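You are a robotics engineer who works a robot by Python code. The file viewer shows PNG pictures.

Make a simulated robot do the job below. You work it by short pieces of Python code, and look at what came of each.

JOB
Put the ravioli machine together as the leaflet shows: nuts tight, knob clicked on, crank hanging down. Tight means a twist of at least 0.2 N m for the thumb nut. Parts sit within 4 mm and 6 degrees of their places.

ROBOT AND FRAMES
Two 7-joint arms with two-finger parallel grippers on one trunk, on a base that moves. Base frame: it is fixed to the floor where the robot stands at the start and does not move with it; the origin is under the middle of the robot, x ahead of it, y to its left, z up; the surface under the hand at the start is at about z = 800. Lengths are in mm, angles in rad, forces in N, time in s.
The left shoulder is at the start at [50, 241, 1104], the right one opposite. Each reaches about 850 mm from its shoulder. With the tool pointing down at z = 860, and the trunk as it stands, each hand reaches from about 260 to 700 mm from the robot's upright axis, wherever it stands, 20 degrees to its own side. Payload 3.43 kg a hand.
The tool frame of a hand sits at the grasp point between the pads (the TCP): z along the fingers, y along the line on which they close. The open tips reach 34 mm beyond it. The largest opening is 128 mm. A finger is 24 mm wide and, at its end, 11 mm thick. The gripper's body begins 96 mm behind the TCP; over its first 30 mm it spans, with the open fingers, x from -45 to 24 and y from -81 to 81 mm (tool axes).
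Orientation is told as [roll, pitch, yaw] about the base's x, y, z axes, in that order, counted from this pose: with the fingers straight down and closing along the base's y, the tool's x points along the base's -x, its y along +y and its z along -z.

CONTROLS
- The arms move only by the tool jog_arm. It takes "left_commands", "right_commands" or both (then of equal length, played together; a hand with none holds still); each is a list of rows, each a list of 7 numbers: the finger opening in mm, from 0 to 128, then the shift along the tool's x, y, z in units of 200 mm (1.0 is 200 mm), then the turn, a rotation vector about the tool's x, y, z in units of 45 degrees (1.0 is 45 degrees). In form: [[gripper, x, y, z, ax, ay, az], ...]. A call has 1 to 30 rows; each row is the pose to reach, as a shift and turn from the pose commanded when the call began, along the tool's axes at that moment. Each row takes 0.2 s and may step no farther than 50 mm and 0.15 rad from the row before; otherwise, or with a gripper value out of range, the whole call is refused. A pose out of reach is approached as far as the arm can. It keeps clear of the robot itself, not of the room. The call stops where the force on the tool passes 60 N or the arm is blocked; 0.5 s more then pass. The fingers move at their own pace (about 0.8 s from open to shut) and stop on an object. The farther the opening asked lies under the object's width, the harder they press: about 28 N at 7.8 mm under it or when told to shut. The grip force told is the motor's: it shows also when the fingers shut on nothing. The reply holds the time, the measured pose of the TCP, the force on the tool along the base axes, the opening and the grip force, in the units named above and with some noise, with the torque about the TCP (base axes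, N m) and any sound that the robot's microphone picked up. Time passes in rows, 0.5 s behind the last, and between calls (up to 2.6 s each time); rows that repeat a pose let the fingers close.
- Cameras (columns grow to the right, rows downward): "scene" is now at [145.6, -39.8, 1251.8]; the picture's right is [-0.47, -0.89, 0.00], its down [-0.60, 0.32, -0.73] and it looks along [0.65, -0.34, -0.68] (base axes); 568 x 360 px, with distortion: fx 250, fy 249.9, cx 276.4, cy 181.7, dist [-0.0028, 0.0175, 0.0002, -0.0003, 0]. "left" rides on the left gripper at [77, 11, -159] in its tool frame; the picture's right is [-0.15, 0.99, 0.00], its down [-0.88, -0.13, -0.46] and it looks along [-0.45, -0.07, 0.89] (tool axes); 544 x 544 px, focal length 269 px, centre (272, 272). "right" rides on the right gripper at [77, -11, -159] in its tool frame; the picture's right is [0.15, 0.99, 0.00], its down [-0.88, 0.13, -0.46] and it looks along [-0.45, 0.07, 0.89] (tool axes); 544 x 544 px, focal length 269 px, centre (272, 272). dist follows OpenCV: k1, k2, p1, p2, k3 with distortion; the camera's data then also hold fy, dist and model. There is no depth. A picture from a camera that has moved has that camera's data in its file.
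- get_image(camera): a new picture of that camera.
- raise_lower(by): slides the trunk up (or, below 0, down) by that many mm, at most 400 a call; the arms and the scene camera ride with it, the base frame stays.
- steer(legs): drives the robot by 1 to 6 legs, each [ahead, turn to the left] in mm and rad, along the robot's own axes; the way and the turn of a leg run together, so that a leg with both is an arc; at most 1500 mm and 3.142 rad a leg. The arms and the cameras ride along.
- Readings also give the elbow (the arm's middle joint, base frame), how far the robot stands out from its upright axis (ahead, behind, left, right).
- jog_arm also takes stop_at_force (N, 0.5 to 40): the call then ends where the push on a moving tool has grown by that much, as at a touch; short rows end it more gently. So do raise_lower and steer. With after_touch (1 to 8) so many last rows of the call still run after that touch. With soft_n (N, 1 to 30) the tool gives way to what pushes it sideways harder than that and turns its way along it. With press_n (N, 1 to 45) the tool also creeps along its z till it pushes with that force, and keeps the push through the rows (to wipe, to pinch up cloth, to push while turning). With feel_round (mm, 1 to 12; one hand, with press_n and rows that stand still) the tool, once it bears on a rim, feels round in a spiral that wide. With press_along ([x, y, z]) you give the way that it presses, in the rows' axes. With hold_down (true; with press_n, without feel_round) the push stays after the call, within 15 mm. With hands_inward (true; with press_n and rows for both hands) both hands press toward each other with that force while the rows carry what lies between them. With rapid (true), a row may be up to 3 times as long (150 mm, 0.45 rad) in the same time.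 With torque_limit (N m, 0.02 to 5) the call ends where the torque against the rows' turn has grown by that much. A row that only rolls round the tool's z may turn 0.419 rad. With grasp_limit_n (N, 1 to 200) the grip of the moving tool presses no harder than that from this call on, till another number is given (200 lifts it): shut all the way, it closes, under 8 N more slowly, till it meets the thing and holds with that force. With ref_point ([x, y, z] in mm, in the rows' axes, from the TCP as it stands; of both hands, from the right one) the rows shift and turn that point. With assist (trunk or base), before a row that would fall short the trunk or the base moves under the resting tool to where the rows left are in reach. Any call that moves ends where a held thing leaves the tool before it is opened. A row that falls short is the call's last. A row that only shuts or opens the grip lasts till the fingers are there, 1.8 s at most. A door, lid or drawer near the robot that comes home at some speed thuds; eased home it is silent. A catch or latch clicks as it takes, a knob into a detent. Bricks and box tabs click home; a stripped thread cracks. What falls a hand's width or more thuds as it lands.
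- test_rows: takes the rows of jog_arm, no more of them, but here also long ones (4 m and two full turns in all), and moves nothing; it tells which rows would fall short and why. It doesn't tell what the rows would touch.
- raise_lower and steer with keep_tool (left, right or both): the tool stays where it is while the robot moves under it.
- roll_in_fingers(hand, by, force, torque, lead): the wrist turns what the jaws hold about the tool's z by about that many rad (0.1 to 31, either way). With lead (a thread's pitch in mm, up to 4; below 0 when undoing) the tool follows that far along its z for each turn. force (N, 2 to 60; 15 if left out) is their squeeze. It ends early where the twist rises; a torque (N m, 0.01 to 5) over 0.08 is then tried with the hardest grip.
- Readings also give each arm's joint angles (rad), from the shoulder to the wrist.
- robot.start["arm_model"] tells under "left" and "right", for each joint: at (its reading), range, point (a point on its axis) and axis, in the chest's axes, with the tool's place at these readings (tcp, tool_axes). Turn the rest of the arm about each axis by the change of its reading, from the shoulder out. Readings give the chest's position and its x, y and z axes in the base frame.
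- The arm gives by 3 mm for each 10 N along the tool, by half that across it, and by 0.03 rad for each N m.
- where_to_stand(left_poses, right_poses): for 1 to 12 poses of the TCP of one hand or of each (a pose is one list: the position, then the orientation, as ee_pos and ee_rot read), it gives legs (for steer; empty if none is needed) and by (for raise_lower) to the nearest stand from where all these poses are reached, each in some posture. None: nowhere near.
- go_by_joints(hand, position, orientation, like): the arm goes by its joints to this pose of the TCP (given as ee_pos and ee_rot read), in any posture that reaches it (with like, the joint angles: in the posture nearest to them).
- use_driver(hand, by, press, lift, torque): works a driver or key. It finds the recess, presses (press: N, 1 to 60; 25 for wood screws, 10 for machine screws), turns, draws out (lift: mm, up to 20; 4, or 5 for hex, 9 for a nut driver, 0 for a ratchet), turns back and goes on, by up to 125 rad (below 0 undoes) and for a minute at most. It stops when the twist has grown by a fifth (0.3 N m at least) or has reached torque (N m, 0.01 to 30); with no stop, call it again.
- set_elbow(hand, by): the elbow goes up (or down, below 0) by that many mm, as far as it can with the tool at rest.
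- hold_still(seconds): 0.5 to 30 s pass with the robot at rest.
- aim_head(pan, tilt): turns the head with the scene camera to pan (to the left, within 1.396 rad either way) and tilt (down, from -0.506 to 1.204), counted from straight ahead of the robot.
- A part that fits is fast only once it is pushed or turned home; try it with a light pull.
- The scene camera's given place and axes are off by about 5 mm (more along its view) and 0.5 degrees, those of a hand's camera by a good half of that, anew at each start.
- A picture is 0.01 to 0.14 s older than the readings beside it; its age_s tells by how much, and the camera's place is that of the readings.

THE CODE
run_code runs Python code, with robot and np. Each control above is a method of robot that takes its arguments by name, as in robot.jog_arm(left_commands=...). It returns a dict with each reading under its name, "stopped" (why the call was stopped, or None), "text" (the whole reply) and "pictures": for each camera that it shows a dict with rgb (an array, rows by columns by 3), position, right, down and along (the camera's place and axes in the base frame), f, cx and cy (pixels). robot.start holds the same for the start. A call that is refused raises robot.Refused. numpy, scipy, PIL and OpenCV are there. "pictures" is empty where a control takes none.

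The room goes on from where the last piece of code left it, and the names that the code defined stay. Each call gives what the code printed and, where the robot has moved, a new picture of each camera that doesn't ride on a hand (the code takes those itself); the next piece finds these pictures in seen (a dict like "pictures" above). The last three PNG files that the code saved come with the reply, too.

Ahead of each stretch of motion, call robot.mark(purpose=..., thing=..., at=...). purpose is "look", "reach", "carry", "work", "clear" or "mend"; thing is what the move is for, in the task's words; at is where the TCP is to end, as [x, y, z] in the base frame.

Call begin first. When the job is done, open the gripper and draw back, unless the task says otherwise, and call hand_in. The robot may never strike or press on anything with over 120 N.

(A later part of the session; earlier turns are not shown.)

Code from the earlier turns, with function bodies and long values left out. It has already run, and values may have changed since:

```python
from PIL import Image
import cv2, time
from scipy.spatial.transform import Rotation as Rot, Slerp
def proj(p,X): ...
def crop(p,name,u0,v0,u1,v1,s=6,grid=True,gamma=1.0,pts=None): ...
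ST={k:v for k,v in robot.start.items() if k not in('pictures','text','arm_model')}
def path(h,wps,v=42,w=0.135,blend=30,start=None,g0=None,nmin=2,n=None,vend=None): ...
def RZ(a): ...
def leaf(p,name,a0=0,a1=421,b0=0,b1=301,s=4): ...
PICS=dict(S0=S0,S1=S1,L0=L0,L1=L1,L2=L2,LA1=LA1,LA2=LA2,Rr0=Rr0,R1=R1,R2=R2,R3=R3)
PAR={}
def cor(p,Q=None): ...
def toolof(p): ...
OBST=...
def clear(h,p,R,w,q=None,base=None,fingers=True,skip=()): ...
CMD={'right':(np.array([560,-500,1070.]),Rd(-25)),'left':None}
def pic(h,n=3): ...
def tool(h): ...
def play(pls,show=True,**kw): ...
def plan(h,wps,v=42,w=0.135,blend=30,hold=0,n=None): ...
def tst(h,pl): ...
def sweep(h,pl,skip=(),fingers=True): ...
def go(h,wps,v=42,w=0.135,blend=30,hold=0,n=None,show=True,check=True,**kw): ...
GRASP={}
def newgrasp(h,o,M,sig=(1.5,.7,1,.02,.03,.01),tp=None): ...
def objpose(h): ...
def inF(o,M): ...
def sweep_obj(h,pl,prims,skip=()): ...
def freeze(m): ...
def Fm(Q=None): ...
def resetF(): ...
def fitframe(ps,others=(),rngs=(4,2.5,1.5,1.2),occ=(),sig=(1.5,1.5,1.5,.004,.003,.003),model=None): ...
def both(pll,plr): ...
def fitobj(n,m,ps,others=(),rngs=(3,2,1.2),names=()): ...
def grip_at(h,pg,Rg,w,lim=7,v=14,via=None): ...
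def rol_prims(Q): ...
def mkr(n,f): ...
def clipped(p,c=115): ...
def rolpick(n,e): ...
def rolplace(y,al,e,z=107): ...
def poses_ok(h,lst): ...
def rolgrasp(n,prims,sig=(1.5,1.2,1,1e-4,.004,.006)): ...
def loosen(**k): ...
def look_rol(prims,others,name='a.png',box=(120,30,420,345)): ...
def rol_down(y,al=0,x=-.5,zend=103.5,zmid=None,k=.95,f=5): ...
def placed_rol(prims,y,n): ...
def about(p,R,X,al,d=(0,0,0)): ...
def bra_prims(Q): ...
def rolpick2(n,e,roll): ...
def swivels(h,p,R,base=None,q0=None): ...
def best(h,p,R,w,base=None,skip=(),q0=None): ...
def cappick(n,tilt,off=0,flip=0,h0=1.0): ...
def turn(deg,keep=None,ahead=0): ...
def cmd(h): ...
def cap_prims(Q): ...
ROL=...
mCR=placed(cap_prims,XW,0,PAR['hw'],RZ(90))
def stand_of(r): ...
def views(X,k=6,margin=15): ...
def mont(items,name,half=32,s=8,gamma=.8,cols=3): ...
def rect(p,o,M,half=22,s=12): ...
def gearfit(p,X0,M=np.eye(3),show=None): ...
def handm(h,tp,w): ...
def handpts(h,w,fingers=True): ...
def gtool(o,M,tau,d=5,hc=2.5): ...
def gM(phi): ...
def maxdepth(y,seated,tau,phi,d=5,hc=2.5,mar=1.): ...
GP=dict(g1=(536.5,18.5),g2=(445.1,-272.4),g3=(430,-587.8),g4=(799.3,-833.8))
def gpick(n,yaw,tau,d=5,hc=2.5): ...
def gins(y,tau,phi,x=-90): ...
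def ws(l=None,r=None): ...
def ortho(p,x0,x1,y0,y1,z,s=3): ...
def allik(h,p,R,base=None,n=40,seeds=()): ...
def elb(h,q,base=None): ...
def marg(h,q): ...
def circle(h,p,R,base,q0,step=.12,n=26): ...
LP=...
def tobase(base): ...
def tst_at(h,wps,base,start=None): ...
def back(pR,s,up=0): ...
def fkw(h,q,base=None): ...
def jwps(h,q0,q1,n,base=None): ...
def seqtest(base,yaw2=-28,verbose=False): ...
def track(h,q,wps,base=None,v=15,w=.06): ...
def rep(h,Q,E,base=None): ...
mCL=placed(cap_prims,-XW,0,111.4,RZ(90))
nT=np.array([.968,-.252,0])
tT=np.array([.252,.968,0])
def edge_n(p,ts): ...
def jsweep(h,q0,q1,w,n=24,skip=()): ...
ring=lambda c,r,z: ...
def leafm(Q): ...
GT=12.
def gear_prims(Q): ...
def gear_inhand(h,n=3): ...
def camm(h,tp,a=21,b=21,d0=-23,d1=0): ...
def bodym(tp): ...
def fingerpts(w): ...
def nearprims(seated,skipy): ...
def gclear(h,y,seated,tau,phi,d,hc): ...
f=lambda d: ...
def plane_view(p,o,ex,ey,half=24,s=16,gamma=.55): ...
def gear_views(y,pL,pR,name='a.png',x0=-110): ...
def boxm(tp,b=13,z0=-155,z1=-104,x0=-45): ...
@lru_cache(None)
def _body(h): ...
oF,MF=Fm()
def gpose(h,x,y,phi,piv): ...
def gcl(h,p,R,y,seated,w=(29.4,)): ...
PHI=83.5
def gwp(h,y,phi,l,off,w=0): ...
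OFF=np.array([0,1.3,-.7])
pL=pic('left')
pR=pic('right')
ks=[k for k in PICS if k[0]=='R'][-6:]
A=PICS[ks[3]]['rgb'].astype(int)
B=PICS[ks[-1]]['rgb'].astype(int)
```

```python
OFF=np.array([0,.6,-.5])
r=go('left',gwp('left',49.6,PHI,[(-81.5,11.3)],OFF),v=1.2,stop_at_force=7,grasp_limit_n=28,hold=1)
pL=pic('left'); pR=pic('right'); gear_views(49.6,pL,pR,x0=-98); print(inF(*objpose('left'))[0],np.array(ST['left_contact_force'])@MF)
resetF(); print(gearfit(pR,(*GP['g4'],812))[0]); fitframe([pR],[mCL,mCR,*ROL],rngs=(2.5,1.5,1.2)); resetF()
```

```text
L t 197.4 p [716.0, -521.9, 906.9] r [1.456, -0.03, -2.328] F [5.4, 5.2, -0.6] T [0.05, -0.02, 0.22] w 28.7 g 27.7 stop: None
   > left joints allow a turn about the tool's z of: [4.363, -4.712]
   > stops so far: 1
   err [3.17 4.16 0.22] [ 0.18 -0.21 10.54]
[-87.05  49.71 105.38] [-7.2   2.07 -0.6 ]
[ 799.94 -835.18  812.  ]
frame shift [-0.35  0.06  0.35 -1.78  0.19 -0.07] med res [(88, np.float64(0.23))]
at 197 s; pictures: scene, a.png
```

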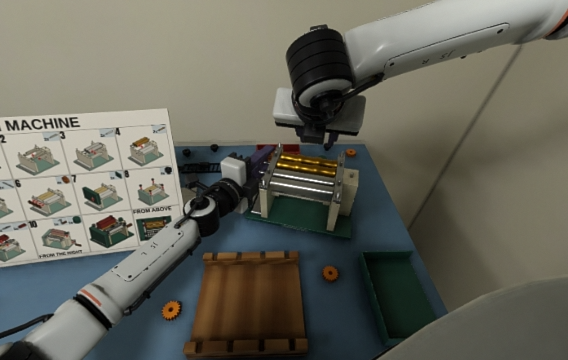

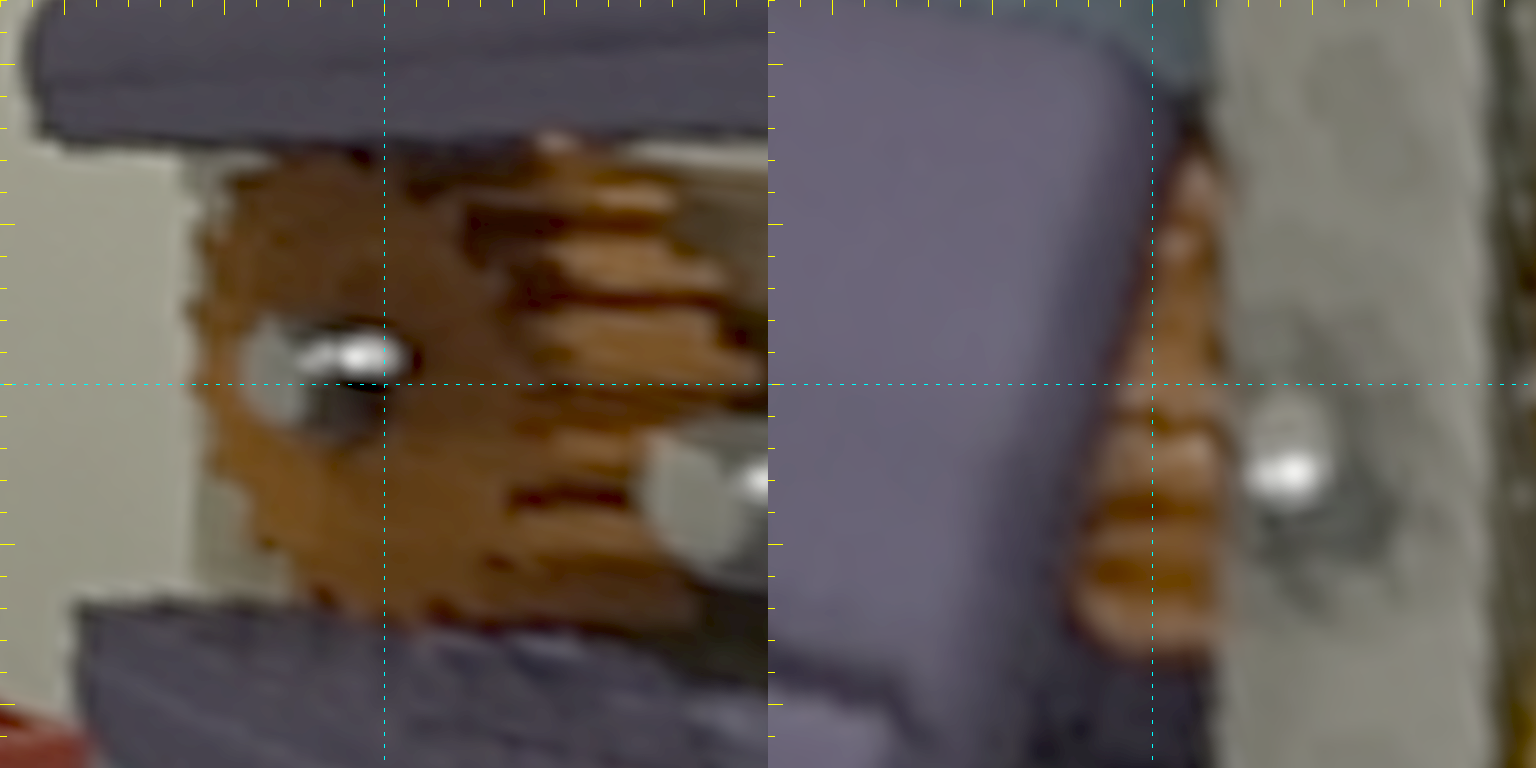

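```python
def ortho_nt(p,n0,n1,t0,t1,z,s=5):
    ns=np.arange(n1,n0,-1/s); ts=np.arange(t1,t0,-1/s); T_,N_=np.meshgrid(ts,ns)
    P=N_.reshape(-1,1)*nT+T_.reshape(-1,1)*tT+[0,0,z]; uv=proj(cor(p),P).astype(np.float32).reshape(*N_.shape,2)
    im=cv2.remap(p['rgb'],uv[...,0],uv[...,1],cv2.INTER_CUBIC); im=(255*(im/255.)**.55).astype(np.uint8).copy()
    for x in range(int(np.ceil(n0/20))*20,n1,20): r=int((n1-x)*s); cv2.line(im,(0,r),(12,r),(255,255,0),1); cv2.putText(im,str(x),(14,r+4),0,.4,(255,255,0),1)
    for y in range(int(np.ceil(t0/20))*20,t1,20): c=int((t1-y)*s); cv2.line(im,(c,0),(c,12),(255,255,0),1); cv2.putText(im,str(y),(c-15,24),0,.4,(255,255,0),1)
    return im
Image.fromarray(np.concatenate([ortho_nt(PICS['R30'],400,630,-230,-120,800,4),ortho_nt(PICS['R30'],400,630,-230,-120,836,4),ortho_nt(PICS['R45'],400,630,-480,-370,836,4)],1)).save('a.png')
```

```text
at 197 s; pictures: a.png
```

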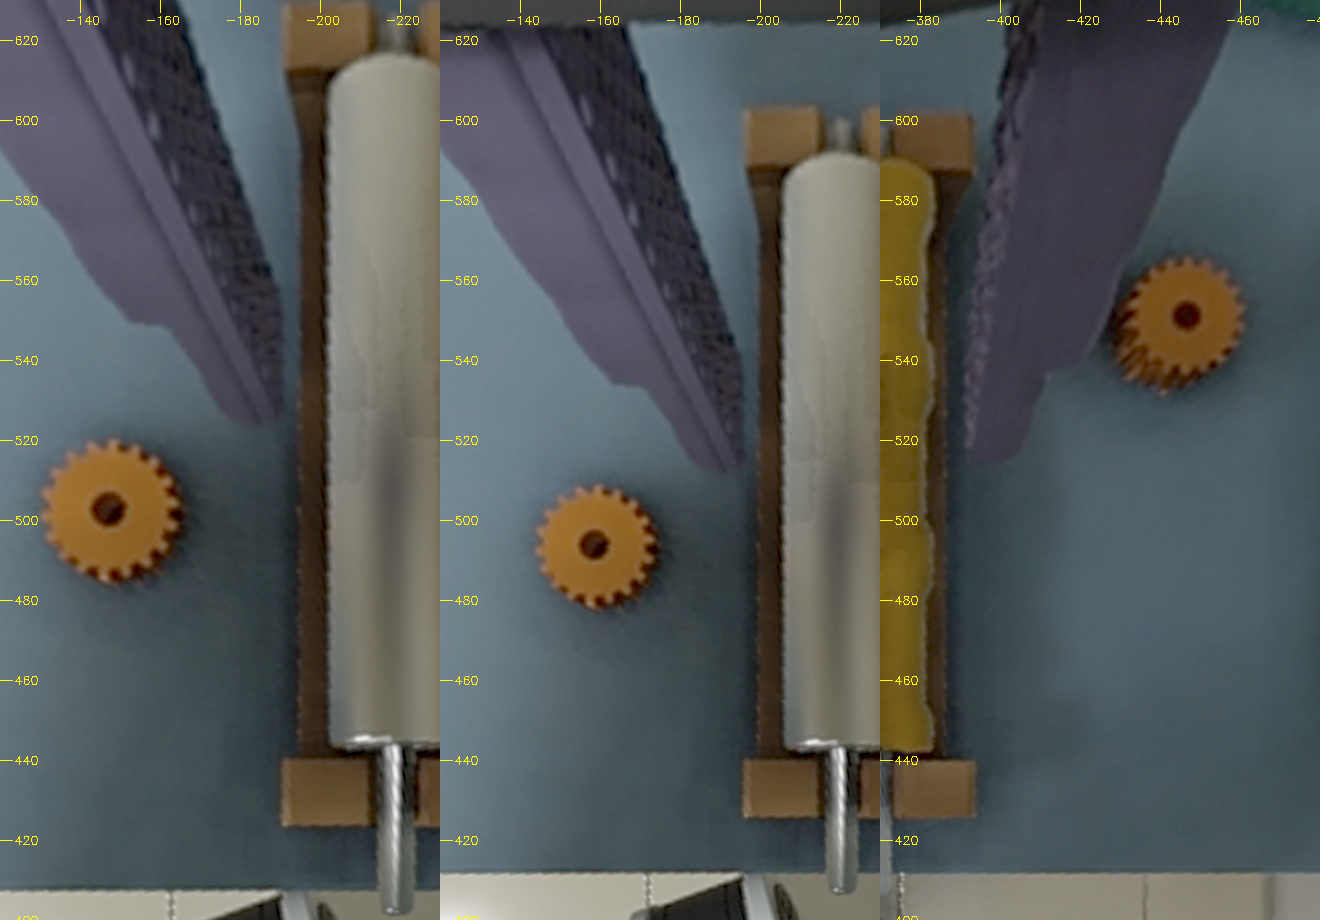

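```python
OBST['rack']=lambda Q:(np.zeros(3),np.c_[nT,tT,[0,0,1]],[('b',425,603,-394,-195,800,812),('b',425,441,-394,-195,800,837),('b',587,603,-394,-195,800,837)])
OBST['table']=(lambda m:(lambda Q:(m[0],m[1],[('b',407,1046,-662,617,770,800)])))(OBST['table'](PAR))
OBST['crank']=lambda Q:(np.array([0,0,0.]),np.eye(3),[('b',480,600,62,150,800,826)])
SEATED=[49.6]
OBST['gears']=lambda Q:(*Fm(Q),[('c',0,y,105.5,15,-101.5,-89) for y in SEATED])
def gear_release_path(h,y,phi,piv,w=37):
    a=gpose(h,-89.2,y,phi,piv); v=MF@np.array([0,-np.sin(np.radians(phi)),np.cos(np.radians(phi))])
    return a,v
a=gpose('left',-88,49.6,PHI,10.8); a=(a[0]+MF@[0,.6,-.3],a[1]); v=MF@np.array([0,-np.sin(np.radians(PHI)),np.cos(np.radians(PHI))])
w1=(a[0]+v*14+MF@[-1.5,0,0],a[1],37); b=gpose('left',-116,49.6,PHI,-3); w2=(b[0]+v*55,b[1],37); w3=(b[0]+v*130+[0,0,35],b[1],41)
LP['g2']=gpick('g2',-22,86,8,2.5); pg,Rg=LP['g2']
Rm=Slerp([0,1],Rot.from_matrix([b[1],Rg]))(.5).as_matrix()
wp=[w1,w2,w3,(np.array([500,-325,925.]),Rm,41),(pg+[0,0,55],Rg,41),(pg+[0,0,10],Rg,41)]
CMDs=dict(CMD); CMD['left']=a
pl=path('left',wp[:2],v=10,w=.05,blend=8,start=a,g0=37)[:-1]; pl2=path('left',wp[2:],v=32,w=.12,blend=40,start=pl[-1][:2],g0=37); CMD.update(CMDs)
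for P_ in(pl,pl2): print(len(P_),f(sweep('left',P_)))
print([clear('left',p,R,37)['leaflet'] for p,R,g in pl+pl2])
Q,E,_=track('left',np.array(ST['left_joint angles']),wp+[LP['g2']]); print(rep('left',Q,E)); print(tst('left',pl+pl2+[(*LP['g2'],41)]))
```

```text
7 {'leaflet': 1.8, 'frame': -0.5, 'r2': 7.4, 'r1': 4.9, 'r3': 11.9, 'r4': 13.8, 'capL': 0.7, 'rack': 32.0, 'gears': 2.6}
19 {'frame': 27.0, 'table': 12.5, 'r2': 9.8, 'r1': 9.1, 'r3': 23.9, 'capL': 27.4, 'rack': 8.6, 'gears': 42.6}
[4.8, 1.8, 11.3, 22.1, 32.4, 44.3, 53.8, 61.1, 83.9, 93.2, 102.2, 92.3, 83.4, 74.7, 71.6, 76.2, 85.8, 93.7, 100.3, 108.0, 116.0, 124.3, 133.5, 134.8, 130.5, 129.8]
end [ 0.92  0.72 -2.22  2.05 -1.21 -1.26 -1.04] elb [212.  76. 998.] marg 0.26 maxstep 0.14 min|j6| 0.04 maxj2 0.78 err 0.0
every row is in reach
at 197 s; pictures: scene
```

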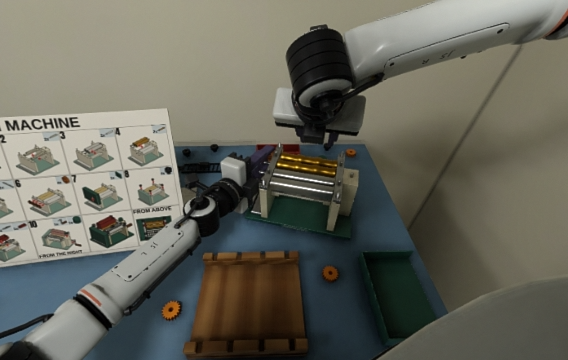

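```python
c=gpose('left',-101,49.6,PHI,5.3); w1=(c[0]+v*8,c[1],37)
pl=path('left',[w1,w2],v=11,w=.035,blend=8,start=a,g0=37)[:-1]; pl2=path('left',wp[2:],v=32,w=.12,blend=40,start=pl[-1][:2],g0=37)
Ls=[clear('left',p,R,37)['leaflet'] for p,R,g in pl]; print(Ls,f(sweep('left',pl)))
pl0=[(*a,0),(*a,37),(*a,37)]
t=tst('left',pl0+pl+pl2); print(t)
if min(Ls)>4.5 and 'every row' in t:
    robot.mark(purpose='clear',thing='first gear',at=[float(x) for x in w2[0]])
    r=play({'left':pl0+pl},grasp_limit_n=200,show=False); print(r['stopped'],ST['left_contact_force'])
    if not r['stopped']:
        robot.mark(purpose='reach',thing='second gear',at=[float(x) for x in pg])
        r=play({'left':pl2+[pl2[-1]]})
        p=pic('left'); g=gearfit(p,(*GP['g2'],812)); print(g); tpL=toolof(p); print('tool',tpL[0]-pg,'gear in tool',(g[0]-tpL[0])@tpL[1],'wanted',(np.array([*GP['g2'],812])-pg-[0,0,10])@Rg,ST['left_joint angles'])
        crop(p,'a.png',180,180,380,340,6,gamma=.7,pts=proj(cor(p),np.r_[ring(GP['g2'],16.4,812)]))
        pR=pic('right'); crop(pR,'b.png',110,180,230,330,7,gamma=.6)
```

```text
[5.5, 4.1, 9.0, 15.8, 24.8, 33.9, 45.0, 53.9] {'leaflet': 4.1, 'frame': 0.3, 'r2': 7.3, 'r1': 6.5, 'r3': 11.7, 'r4': 13.9, 'capL': -0.3, 'rack': 32.1, 'gears': 2.7}
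every row is in reach
at 197 s; pictures: scene
```

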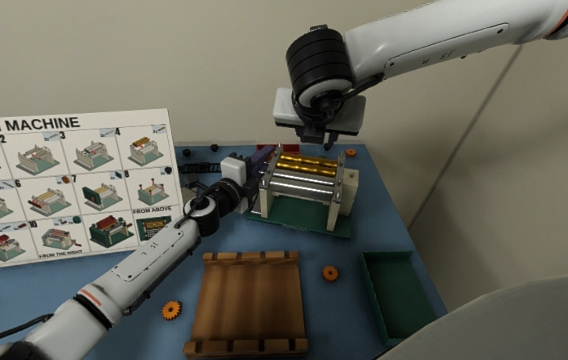

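```python
robot.mark(purpose='clear',thing='first gear',at=[float(x) for x in w2[0]])
r=play({'left':pl0+pl},grasp_limit_n=200,show=False); print(r['stopped'],ST['left_contact_force'])
if not r['stopped']:
    robot.mark(purpose='reach',thing='second gear',at=[float(x) for x in pg])
    r=play({'left':pl2+[pl2[-1]]})
    p=pic('left'); g=gearfit(p,(*GP['g2'],812)); print(g); tpL=toolof(p); print('tool',tpL[0]-pg,'gear in tool',(g[0]-tpL[0])@tpL[1],'wanted',(np.array([*GP['g2'],812])-pg-[0,0,10])@Rg,ST['left_joint angles'])
    crop(p,'a.png',180,180,380,340,6,gamma=.7,pts=proj(cor(p),np.r_[ring(GP['g2'],16.4,812)]))
    pR=pic('right'); crop(pR,'b.png',110,180,230,330,7,gamma=.6)
```

```text
None [-0.2, 0.1, -0.8]
L t 204.5 p [420.8, -263.3, 829.8] r [0.023, 1.506, 2.779] F [-0.4, 0.0, 0.2] T [0.01, 0.0, 0.03] w 40.8 g 0.1 stop: None
   > left joints allow a turn about the tool's z of: [1.92, -4.189]
   > stops so far: 1
   err [-1.93 -0.8   1.45] [-3.75 -1.49 -4.61]
(array([ 442.82, -273.37,  812.  ]), np.float64(3.74), array([14. , 15. , 16.5]), 1.7)
tool [-1.93 -0.8  11.45] gear in tool [-14.59   0.12  25.86] wanted [-13.06   0.    26.05] [0.887, 0.764, -2.161, 2.093, -1.216, -1.213, -1.082]
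at 205 s; pictures: scene, a.png, b.png
```

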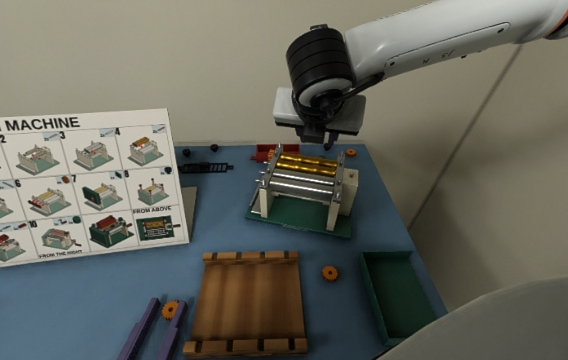

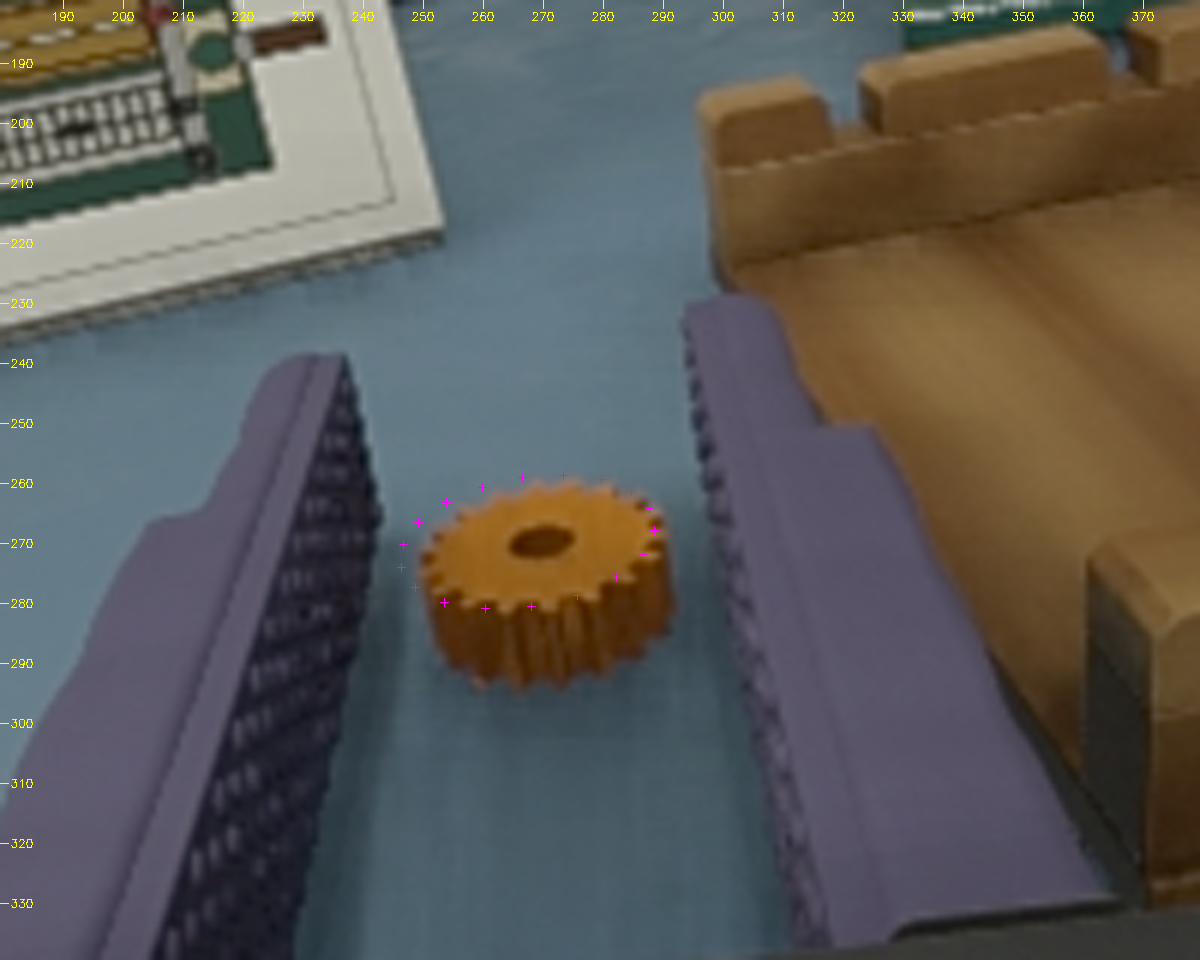

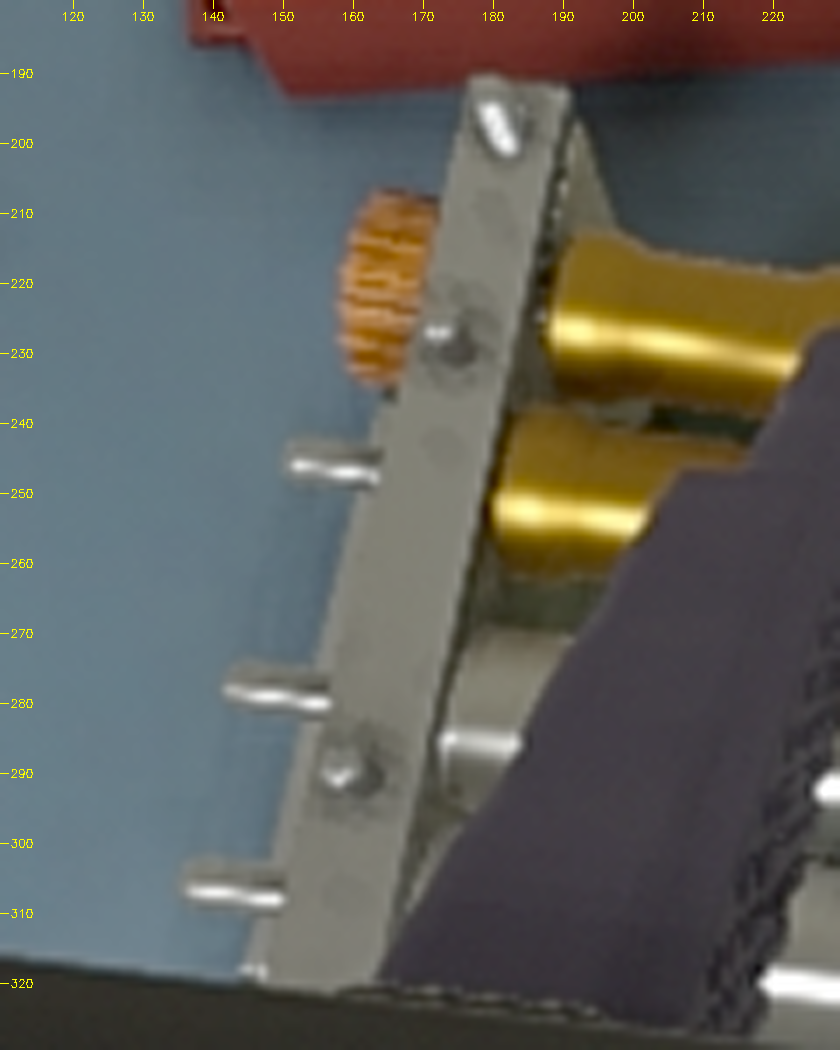

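```python
pc,Rc=cmd('left'); pcg=pc+[0,0,-10.8]
r=go('left',[(pcg,Rc,41)],v=4,stop_at_force=3)
t=tool('left'); print('finger corner z',[(t[0]+t[1]@[-12,s*20,34])[2].round(1) for s in(1,-1)])
if not r['stopped']:
    r=play({'left':[(pcg,Rc,0)]},grasp_limit_n=7)
    X,t=gear_inhand('left',1); print(X)
    c=X.mean(0); newgrasp('left',t[0]+t[1]@c-[0,0,GT],RZ(-22),sig=(.6,.4,1.2,.01,.01,.01),tp=t); print(GRASP['left'])
    p=pic('left'); crop(p,'a.png',220,210,330,300,10,gamma=.7)
    resetF()
    for phi in(82,84,86):
        print(phi,[gcl('left',*gpose('left',x,19,phi,0),19,[49.6],w=(29.4,35)) for x in(-113,-100,-89)])
```

```text
L t 205.7 p [421.5, -262.7, 817.7] r [0.041, 1.501, 2.795] F [0.4, 0.6, 0.5] T [-0.01, 0.0, -0.01] w 40.8 g 0.0 stop: None
   > left joints allow a turn about the tool's z of: [2.094, -4.189]
   > stops so far: 1
   err [-0.15 -3.01  2.35] [-4.66  0.88 -2.71]
finger corner z [np.float64(804.2), np.float64(804.0)]
L t 207.1 p [421.6, -262.4, 817.9] r [0.049, 1.501, 2.806] F [-0.9, 0.5, -1.0] T [0.0, 0.0, -0.03] w 29.2 g 7.8 stop: None
   > left joints allow a turn about the tool's z of: [2.094, -4.189]
   > stops so far: 1
   err [-0.62 -2.75  1.67] [-5.29  0.9   0.08]
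[[-4.    0.48 25.14]]
(array([-15.97,   0.42,  25.96]), array([[ 0.07,  0.01,  1.  ],
       [ 0.  , -1.  ,  0.01],
       [ 1.  , -0.  , -0.07]]))
82 ['f12.0 b26.0 L27', 'f1.6 b24.6 L37', 'f1.6 b19.6 L46']
84 ['f12.7 b26.1 L25', 'f4.0 b24.6 L35', 'f3.4 b19.6 L44']
86 ['f13.5 b26.3 L23', 'f6.4 b24.7 L33', 'f3.4 b19.8 L42']
at 207 s; pictures: scene, a.png
```

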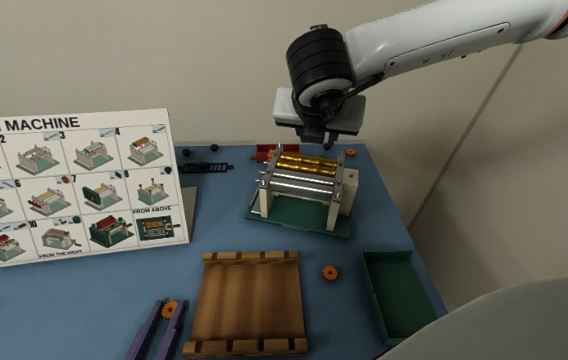

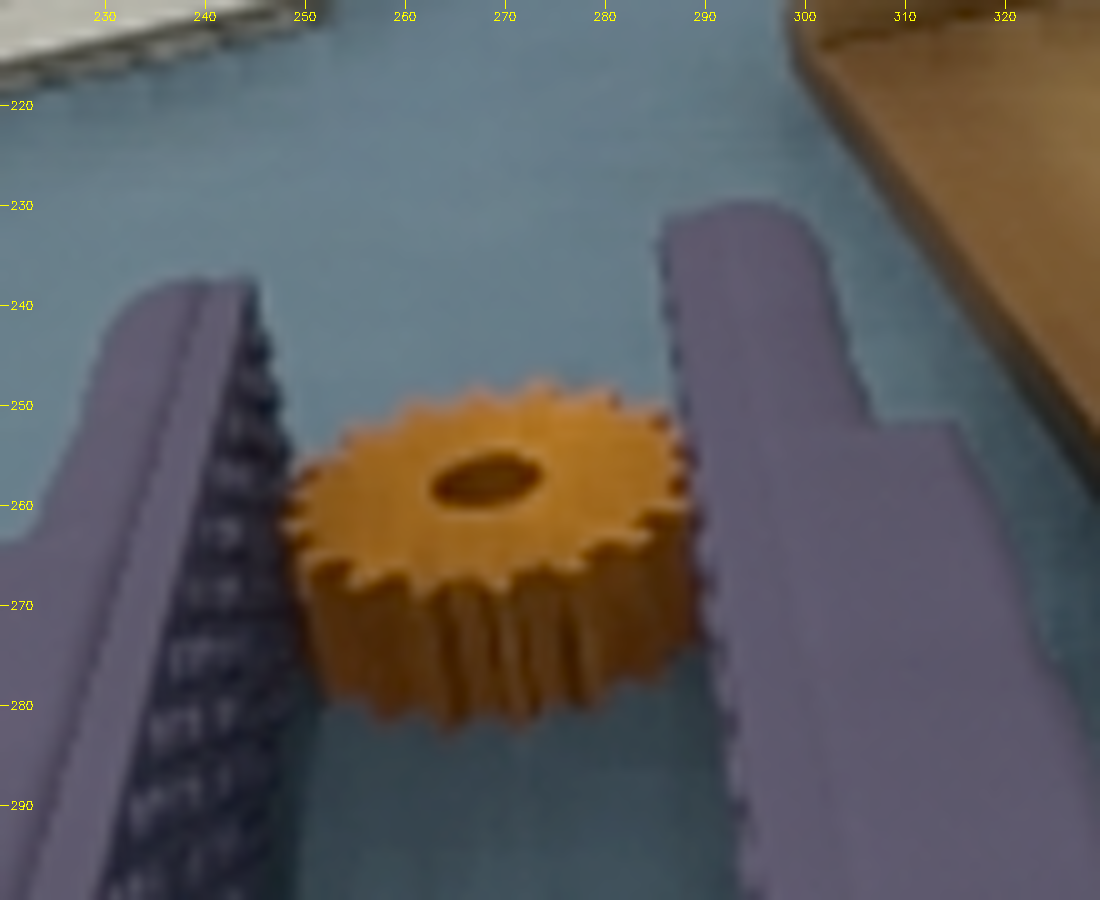

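```python
PHI=85; Y=19
st=gpose('left',-113.5,Y,PHI,0); st=(st[0]+MF@[0,1.0,-.3],st[1]); pc,Rc=cmd('left')
Rm=Slerp([0,1],Rot.from_matrix([Rc,st[1]]))(.5).as_matrix()
wp=[(pc+[0,0,55],Rc,0),(np.array([500,-325,925.]),Rm,0),(st[0]+MF@[-3,-110,35],st[1],0),(st[0]+MF@[-2,-20,22],st[1],0),(*st,0)]
pl=plan('left',wp,v=32,w=.12,blend=45,hold=1); sw=f(sweep('left',pl)); so=f(sweep_obj('left',pl,gear_prims)); t=tst('left',pl); print(len(pl),sw,so,t)
Q,E,_=track('left',np.array(ST['left_joint angles']),wp); print(rep('left',Q,E))
if 'every row' in t and min(sw.values())>4 and min(so.values())>4:
    robot.mark(purpose='carry',thing='second gear',at=[float(x) for x in gpose('left',-89,Y,PHI,0)[0]])
    r=play({'left':pl},grasp_limit_n=28)
    pL=pic('left'); pR=pic('right'); gear_views(Y,pL,pR); print(inF(*objpose('left'))[0],ST['left_joint angles'])
```

```text
22 {'leaflet': 22.7, 'frame': 26.6, 'table': 9.5, 'r2': 11.5, 'r1': 13.5, 'r3': 9.9, 'r4': 19.8, 'capL': 25.4, 'rack': 28.7, 'gears': 16.6} {'frame': 24.6, 'table': 6.1, 'r2': 10.3, 'r1': 14.2, 'r3': 8.6, 'r4': 11.4, 'capL': 24.6, 'rack': 26.9, 'gears': 12.0} every row is in reach
end [ 0.92 -0.02 -1.38  1.15 -0.71 -0.34  0.08] elb [ 316. -125.  971.] marg 0.26 maxstep 0.08 min|j6| 0.34 maxj2 0.81 err 0.0
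L t 211.7 p [699.2, -486.1, 907.7] r [1.483, -0.012, -2.16] F [-0.1, -0.3, 0.2] T [0.0, 0.02, -0.02] w 28.6 g 27.2 stop: None
   > left joints allow a turn about the tool's z of: [4.189, -3.142]
   > stops so far: 1
   err [-0.2  -1.81  0.39] [-2.28  2.57  0.63]
[-111.84   20.74  105.63] [0.901, -0.021, -1.36, 1.155, -0.684, -0.337, 0.03]
at 212 s; pictures: scene, a.png
```

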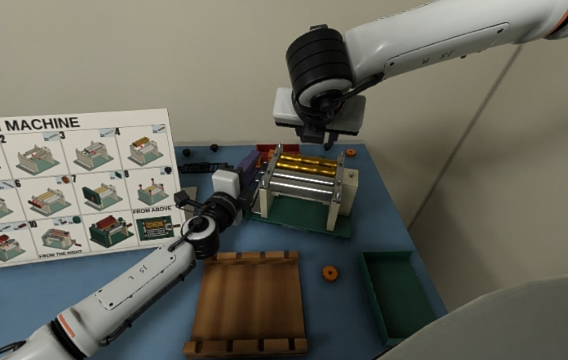

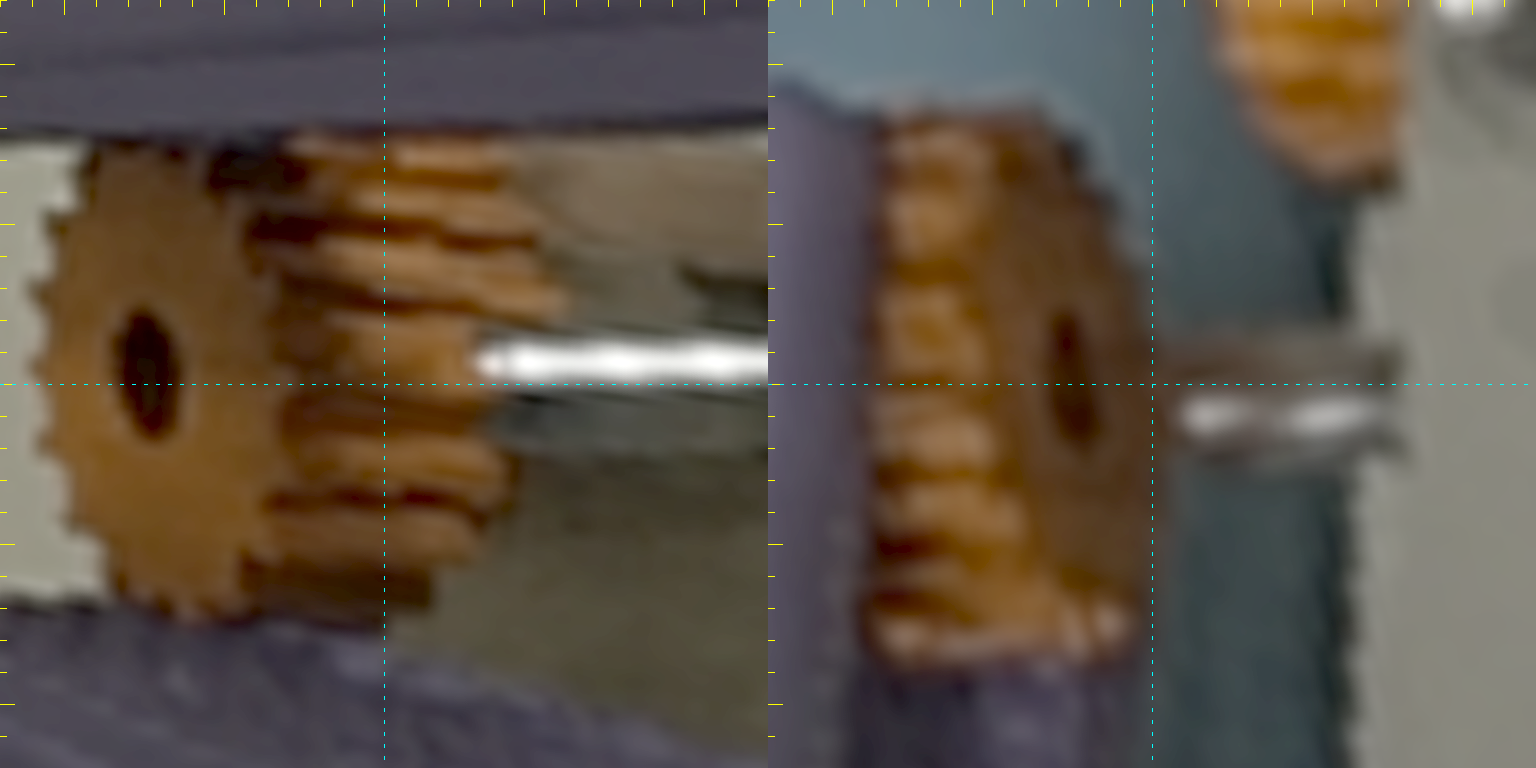

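```python
robot.mark(purpose='work',thing='second gear',at=[float(x) for x in gpose('left',-89,Y,PHI,0)[0]])
pc,Rc=cmd('left')
r=go('left',[(pc+MF@[1.5,-.8,-.7],Rc,0),(pc+MF@[27,-.8,-.7],Rc,0)],v=2.5,blend=1,stop_at_force=6)
pL=pic('left'); pR=pic('right'); gear_views(Y,pL,pR,x0=-100); print(inF(*objpose('left'))[0],np.array(ST['left_contact_force'])@MF)
```

```text
L t 214.6 p [685.4, -507.6, 907.6] r [1.482, -0.01, -2.156] F [1.4, 0.7, 0.5] T [-0.01, -0.01, 0.01] w 28.6 g 27.1 stop: None
   > left joints allow a turn about the tool's z of: [2.967, -2.443]
   > stops so far: 1
   err [ 0.48 -0.63  1.48] [0.72 2.09 4.41]
[-86.3   20.01 105.93] [-1.31  0.86  0.5 ]
at 215 s; pictures: scene, a.png
```

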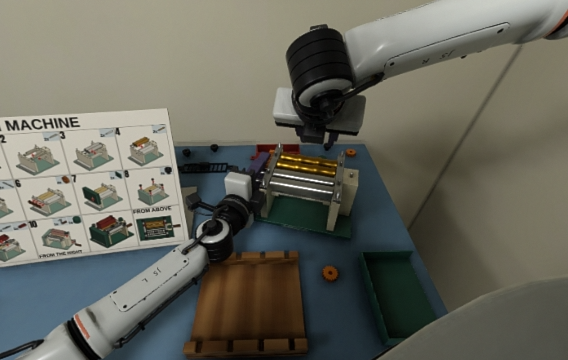

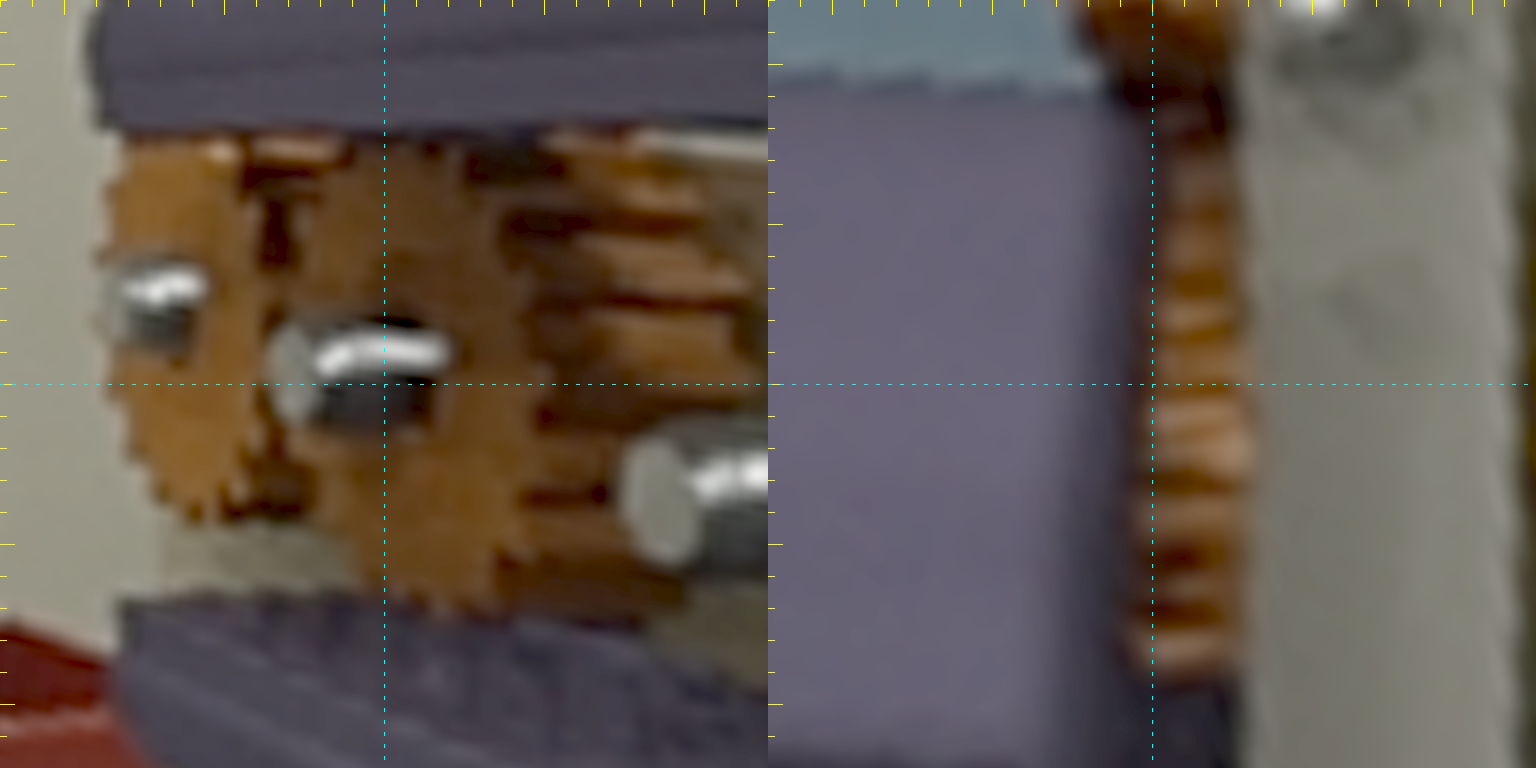

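```python
SEATED=[49.6,19]
OBST['rack']=lambda Q:(np.zeros(3),np.c_[nT,tT,[0,0,1]],[('b',425,603,-394,-195,800,809),('b',425,441,-394,-195,800,837),('b',587,603,-394,-195,800,837)])
OBST['cover']=lambda Q:(np.zeros(3),np.c_[nT,tT,[0,0,1]],[('b',425,612,-655,-525,800,838)])
qL=np.array(ST['left_joint angles']); pc,Rc=cmd('left'); v=MF@np.array([0,-np.sin(np.radians(PHI)),np.cos(np.radians(PHI))])
w1=(pc+v*14+MF@[-3,0,0],Rc,37); w2=(pc+v*45+MF@[-26,0,0],Rc,37); w3=(pc+v*110+MF@[-26,0,35],Rc,41)
for yaw in(-60,-70,-80,-90,-100):
    G=gpick('g3',yaw,71,6,2.5); Q,E,_=track('left',qL,[w1,w2,w3,(G[0]+[0,0,70],G[1]),G]); print(yaw,f(clear('left',*G,41,Q[-1])),rep('left',Q,E))
```

```text
-60 {'table': 2.5, 'rack': -7.4, 'cover': 32.4} end [ 1.31 -0.09 -2.25  1.77 -0.53 -0.77 -1.11] elb [ 365. -131. 1067.] marg 0.32 maxstep 0.08 min|j6| 0.40 maxj2 0.32 err 0.0
-70 {'table': 2.5, 'rack': 1.1, 'cover': 35.1} end [ 1.33 -0.01 -2.21  1.71 -0.76 -0.5  -0.98] elb [ 364. -109. 1070.] marg 0.35 maxstep 0.07 min|j6| 0.40 maxj2 0.33 err 0.0
-80 {'table': 2.5, 'rack': 5.0, 'cover': 38.7} end [ 1.17  0.11 -1.99  1.6  -1.28 -0.1  -0.71] elb [ 342.  -78. 1029.] marg 0.35 maxstep 0.07 min|j6| 0.10 maxj2 0.34 err 0.0
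-90 {'table': 2.5, 'rack': 0.3, 'cover': 43.1} end [ 0.7   0.12 -1.33  1.45 -1.43  0.61 -1.11] elb [265. -92. 924.] marg 0.35 maxstep 0.09 min|j6| 0.03 maxj2 0.34 err 0.1
-100 {'table': 2.5, 'rack': -6.4} end [ 0.68  0.   -1.17  1.26 -1.37  0.93 -1.32] elb [ 268. -127.  920.] marg 0.35 maxstep 0.12 min|j6| 0.04 maxj2 0.34 err 0.0
at 215 s; pictures: none, as the robot has not moved
```

```python
LP['g3']=gpick('g3',-75,69,6,2.5); pg,Rg=LP['g3']; print(f(clear('left',pg,Rg,41)))
pl0=[(pc,Rc,37)]*2
pl=path('left',[w1,w2],v=13,w=.05,blend=8,start=(pc,Rc),g0=37)[:-1]
Rm=Slerp([0,1],Rot.from_matrix([Rc,Rg]))(.55).as_matrix()
wp=[w3,(np.array([500,-510,925.]),Rm,44),(pg+[0,0,55],Rg,44),(pg+[0,0,10],Rg,44)]
pl2=path('left',wp,v=30,w=.12,blend=40,start=pl[-1][:2],g0=37)
s1=f(sweep('left',pl)); s2=f(sweep('left',pl2)); t=tst('left',pl0+pl+pl2+[(pg,Rg,44)]); print(s1,s2,len(pl),len(pl2),t)
Q,E,_=track('left',qL,[w1,w2]+wp+[LP['g3']]); print(rep('left',Q,E))
if 'every row' in t and min(s2.values())>6:
    robot.mark(purpose='clear',thing='second gear',at=[float(x) for x in w2[0]])
    r=play({'left':pl0+pl},grasp_limit_n=200,show=False); print(r['stopped'],ST['left_contact_force'])
    if not r['stopped']:
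        robot.mark(purpose='reach',thing='third gear',at=[float(x) for x in pg])
        r=play({'left':pl2+[pl2[-1]]})
        p=pic('left'); g=gearfit(p,(*GP['g3'],812)); print(g); tpL=toolof(p); print('tool',tpL[0]-pg,'gear in tool',(g[0]-tpL[0])@tpL[1],'wanted',(np.array([*GP['g3'],812])-pg-[0,0,10])@Rg,ST['left_joint angles'])
        crop(p,'a.png',180,180,380,340,6,gamma=.7,pts=proj(cor(p),np.r_[ring(GP['g3'],16.4,812)]))
        pR=pic('right'); crop(pR,'b.png',110,180,230,330,7,gamma=.6)
```

```text
{'table': 2.5, 'rack': 6.6, 'cover': 36.1}
{'frame': 1.6, 'r2': 12.8, 'r1': 10.2, 'r3': 13.2, 'r4': 24.1, 'capL': 3.2, 'rack': 19.4, 'gears': 2.0} {'frame': 14.8, 'table': 12.5, 'r2': 13.4, 'r1': 7.5, 'r3': 41.2, 'capL': 13.4, 'rack': 12.6, 'gears': 32.0, 'cover': 35.4} 5 22 every row is in reach
end [ 1.35 -0.   -2.19  1.67 -0.86 -0.36 -0.89] elb [ 365. -105. 1078.] marg 0.35 maxstep 0.08 min|j6| 0.35 maxj2 0.34 err 0.0
None [0.2, -0.5, 0.4]
L t 221.9 p [423.8, -567.3, 836.8] r [0.017, 1.205, 1.853] F [-0.3, 0.0, 0.9] T [0.02, 0.03, 0.03] w 43.6 g 0.0 stop: None
   > left joints allow a turn about the tool's z of: [1.222, -6.109]
   > stops so far: 1
   err [-0.13 -1.05  1.1 ] [-2.29  7.33  3.23]
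(array([ 428.48, -590.05,  812.  ]), np.float64(3.95), array([14. , 14.8, 16.1]), 3.9)
tool [-0.13 -1.05 11.1 ] gear in tool [-15.38   1.53  29.71] wanted [-14.62  -0.    28.58] [1.393, -0.002, -2.192, 1.71, -0.817, -0.372, -0.895]
at 222 s; pictures: scene, a.png, b.png
```

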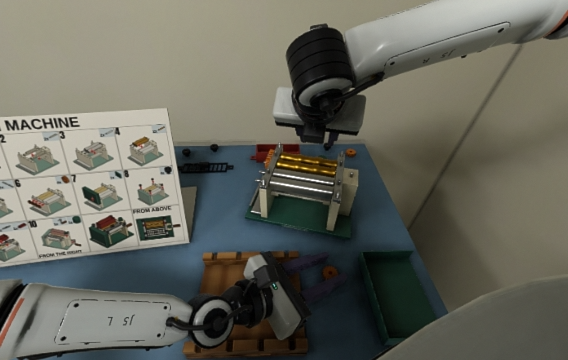

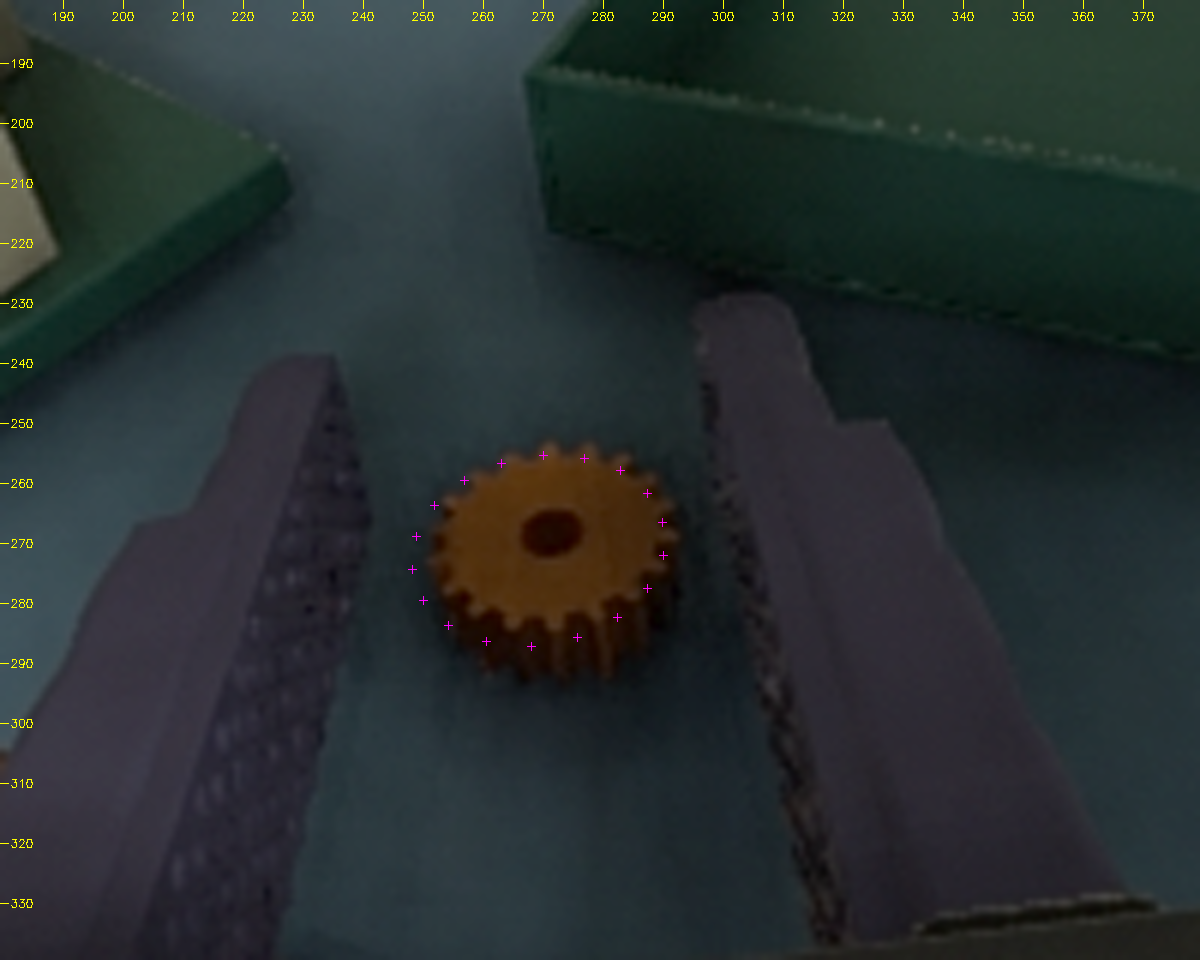

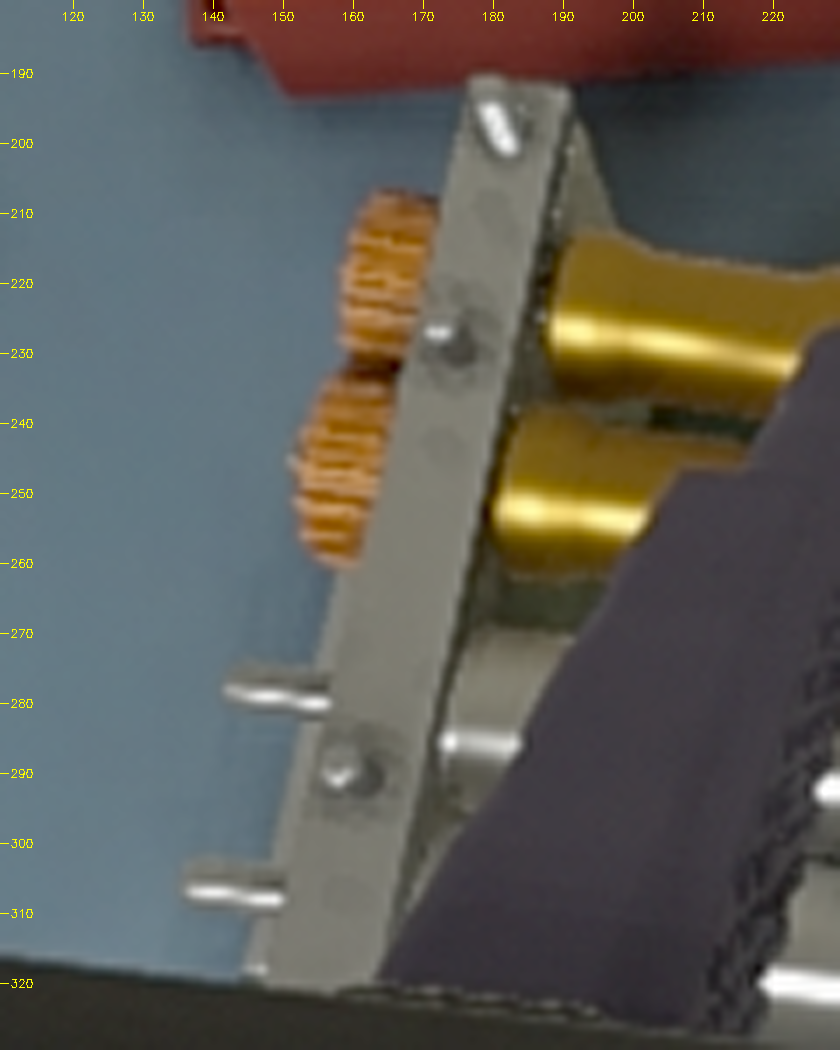

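```python
LG3=p
pc,Rc=cmd('left'); pcg=pc+[0,0,-11.5]+Rc[:,1]*1.0+RZ(-75)[:,0]*1.2
r=go('left',[(pcg,Rc,44)],v=4,stop_at_force=3)
t=tool('left'); print('finger corner z',[(t[0]+t[1]@[-12,s*20,34])[2].round(1) for s in(1,-1)])
if not r['stopped']:
    r=play({'left':[(pcg,Rc,0)]},grasp_limit_n=7)
    X,t=gear_inhand('left',1); print(X)
    c=X.mean(0); newgrasp('left',t[0]+t[1]@c-[0,0,GT],RZ(-75),sig=(.6,.4,1.2,.01,.01,.01),tp=t); print(GRASP['left'])
    p=pic('left'); crop(p,'a.png',220,210,330,300,10,gamma=.6)
    resetF()
    for phi in(68,71,74,77):
        print(phi,[gcl('left',*gpose('left',x,-19,phi,0),-19,[49.6,19],w=(29.4,35)) for x in(-113,-111,-100,-89)])
```

```text
L t 223.2 p [422.8, -568.0, 826.2] r [0.018, 1.205, 1.853] F [-0.3, -0.4, 0.2] T [-0.03, 0.02, 0.0] w 43.6 g 0.1 stop: None
   > left joints allow a turn about the tool's z of: [1.222, -6.109]
   > stops so far: 1
   err [-0.61 -1.6   1.55] [-2.74  7.29  5.5 ]
finger corner z [np.float64(802.7), np.float64(802.4)]
L t 224.7 p [422.8, -568.1, 826.1] r [0.017, 1.203, 1.853] F [-0.3, -0.8, -1.0] T [-0.04, 0.0, 0.01] w 29.7 g 7.6 stop: None
   > left joints allow a turn about the tool's z of: [1.222, -6.109]
   > stops so far: 1
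   err [-0.56 -1.68  1.56] [-2.57  6.77  5.33]
[[-5.71  1.35 24.12]]
(array([-16.91,   1.26,  28.41]), array([[ 0.36,  0.01,  0.93],
       [ 0.01, -1.  ,  0.01],
       [ 0.93,  0.  , -0.36]]))
68 ['f18.2 b79.8 L14', 'f16.2 b78.7 L15', 'f5.7 b73.3 L19', 'f0.5 b67.2 L22']
71 ['f18.5 b79.4 L13', 'f16.5 b78.3 L14', 'f6.5 b72.9 L17', 'f2.0 b66.8 L21']
74 ['f18.8 b79.1 L11', 'f17.0 b78.0 L12', 'f7.3 b72.6 L16', 'f2.5 b66.6 L19']
77 ['f19.3 b79.0 L9', 'f17.5 b77.9 L10', 'f8.4 b72.5 L14', 'f2.5 b66.5 L17']
at 225 s; pictures: scene, a.png
```

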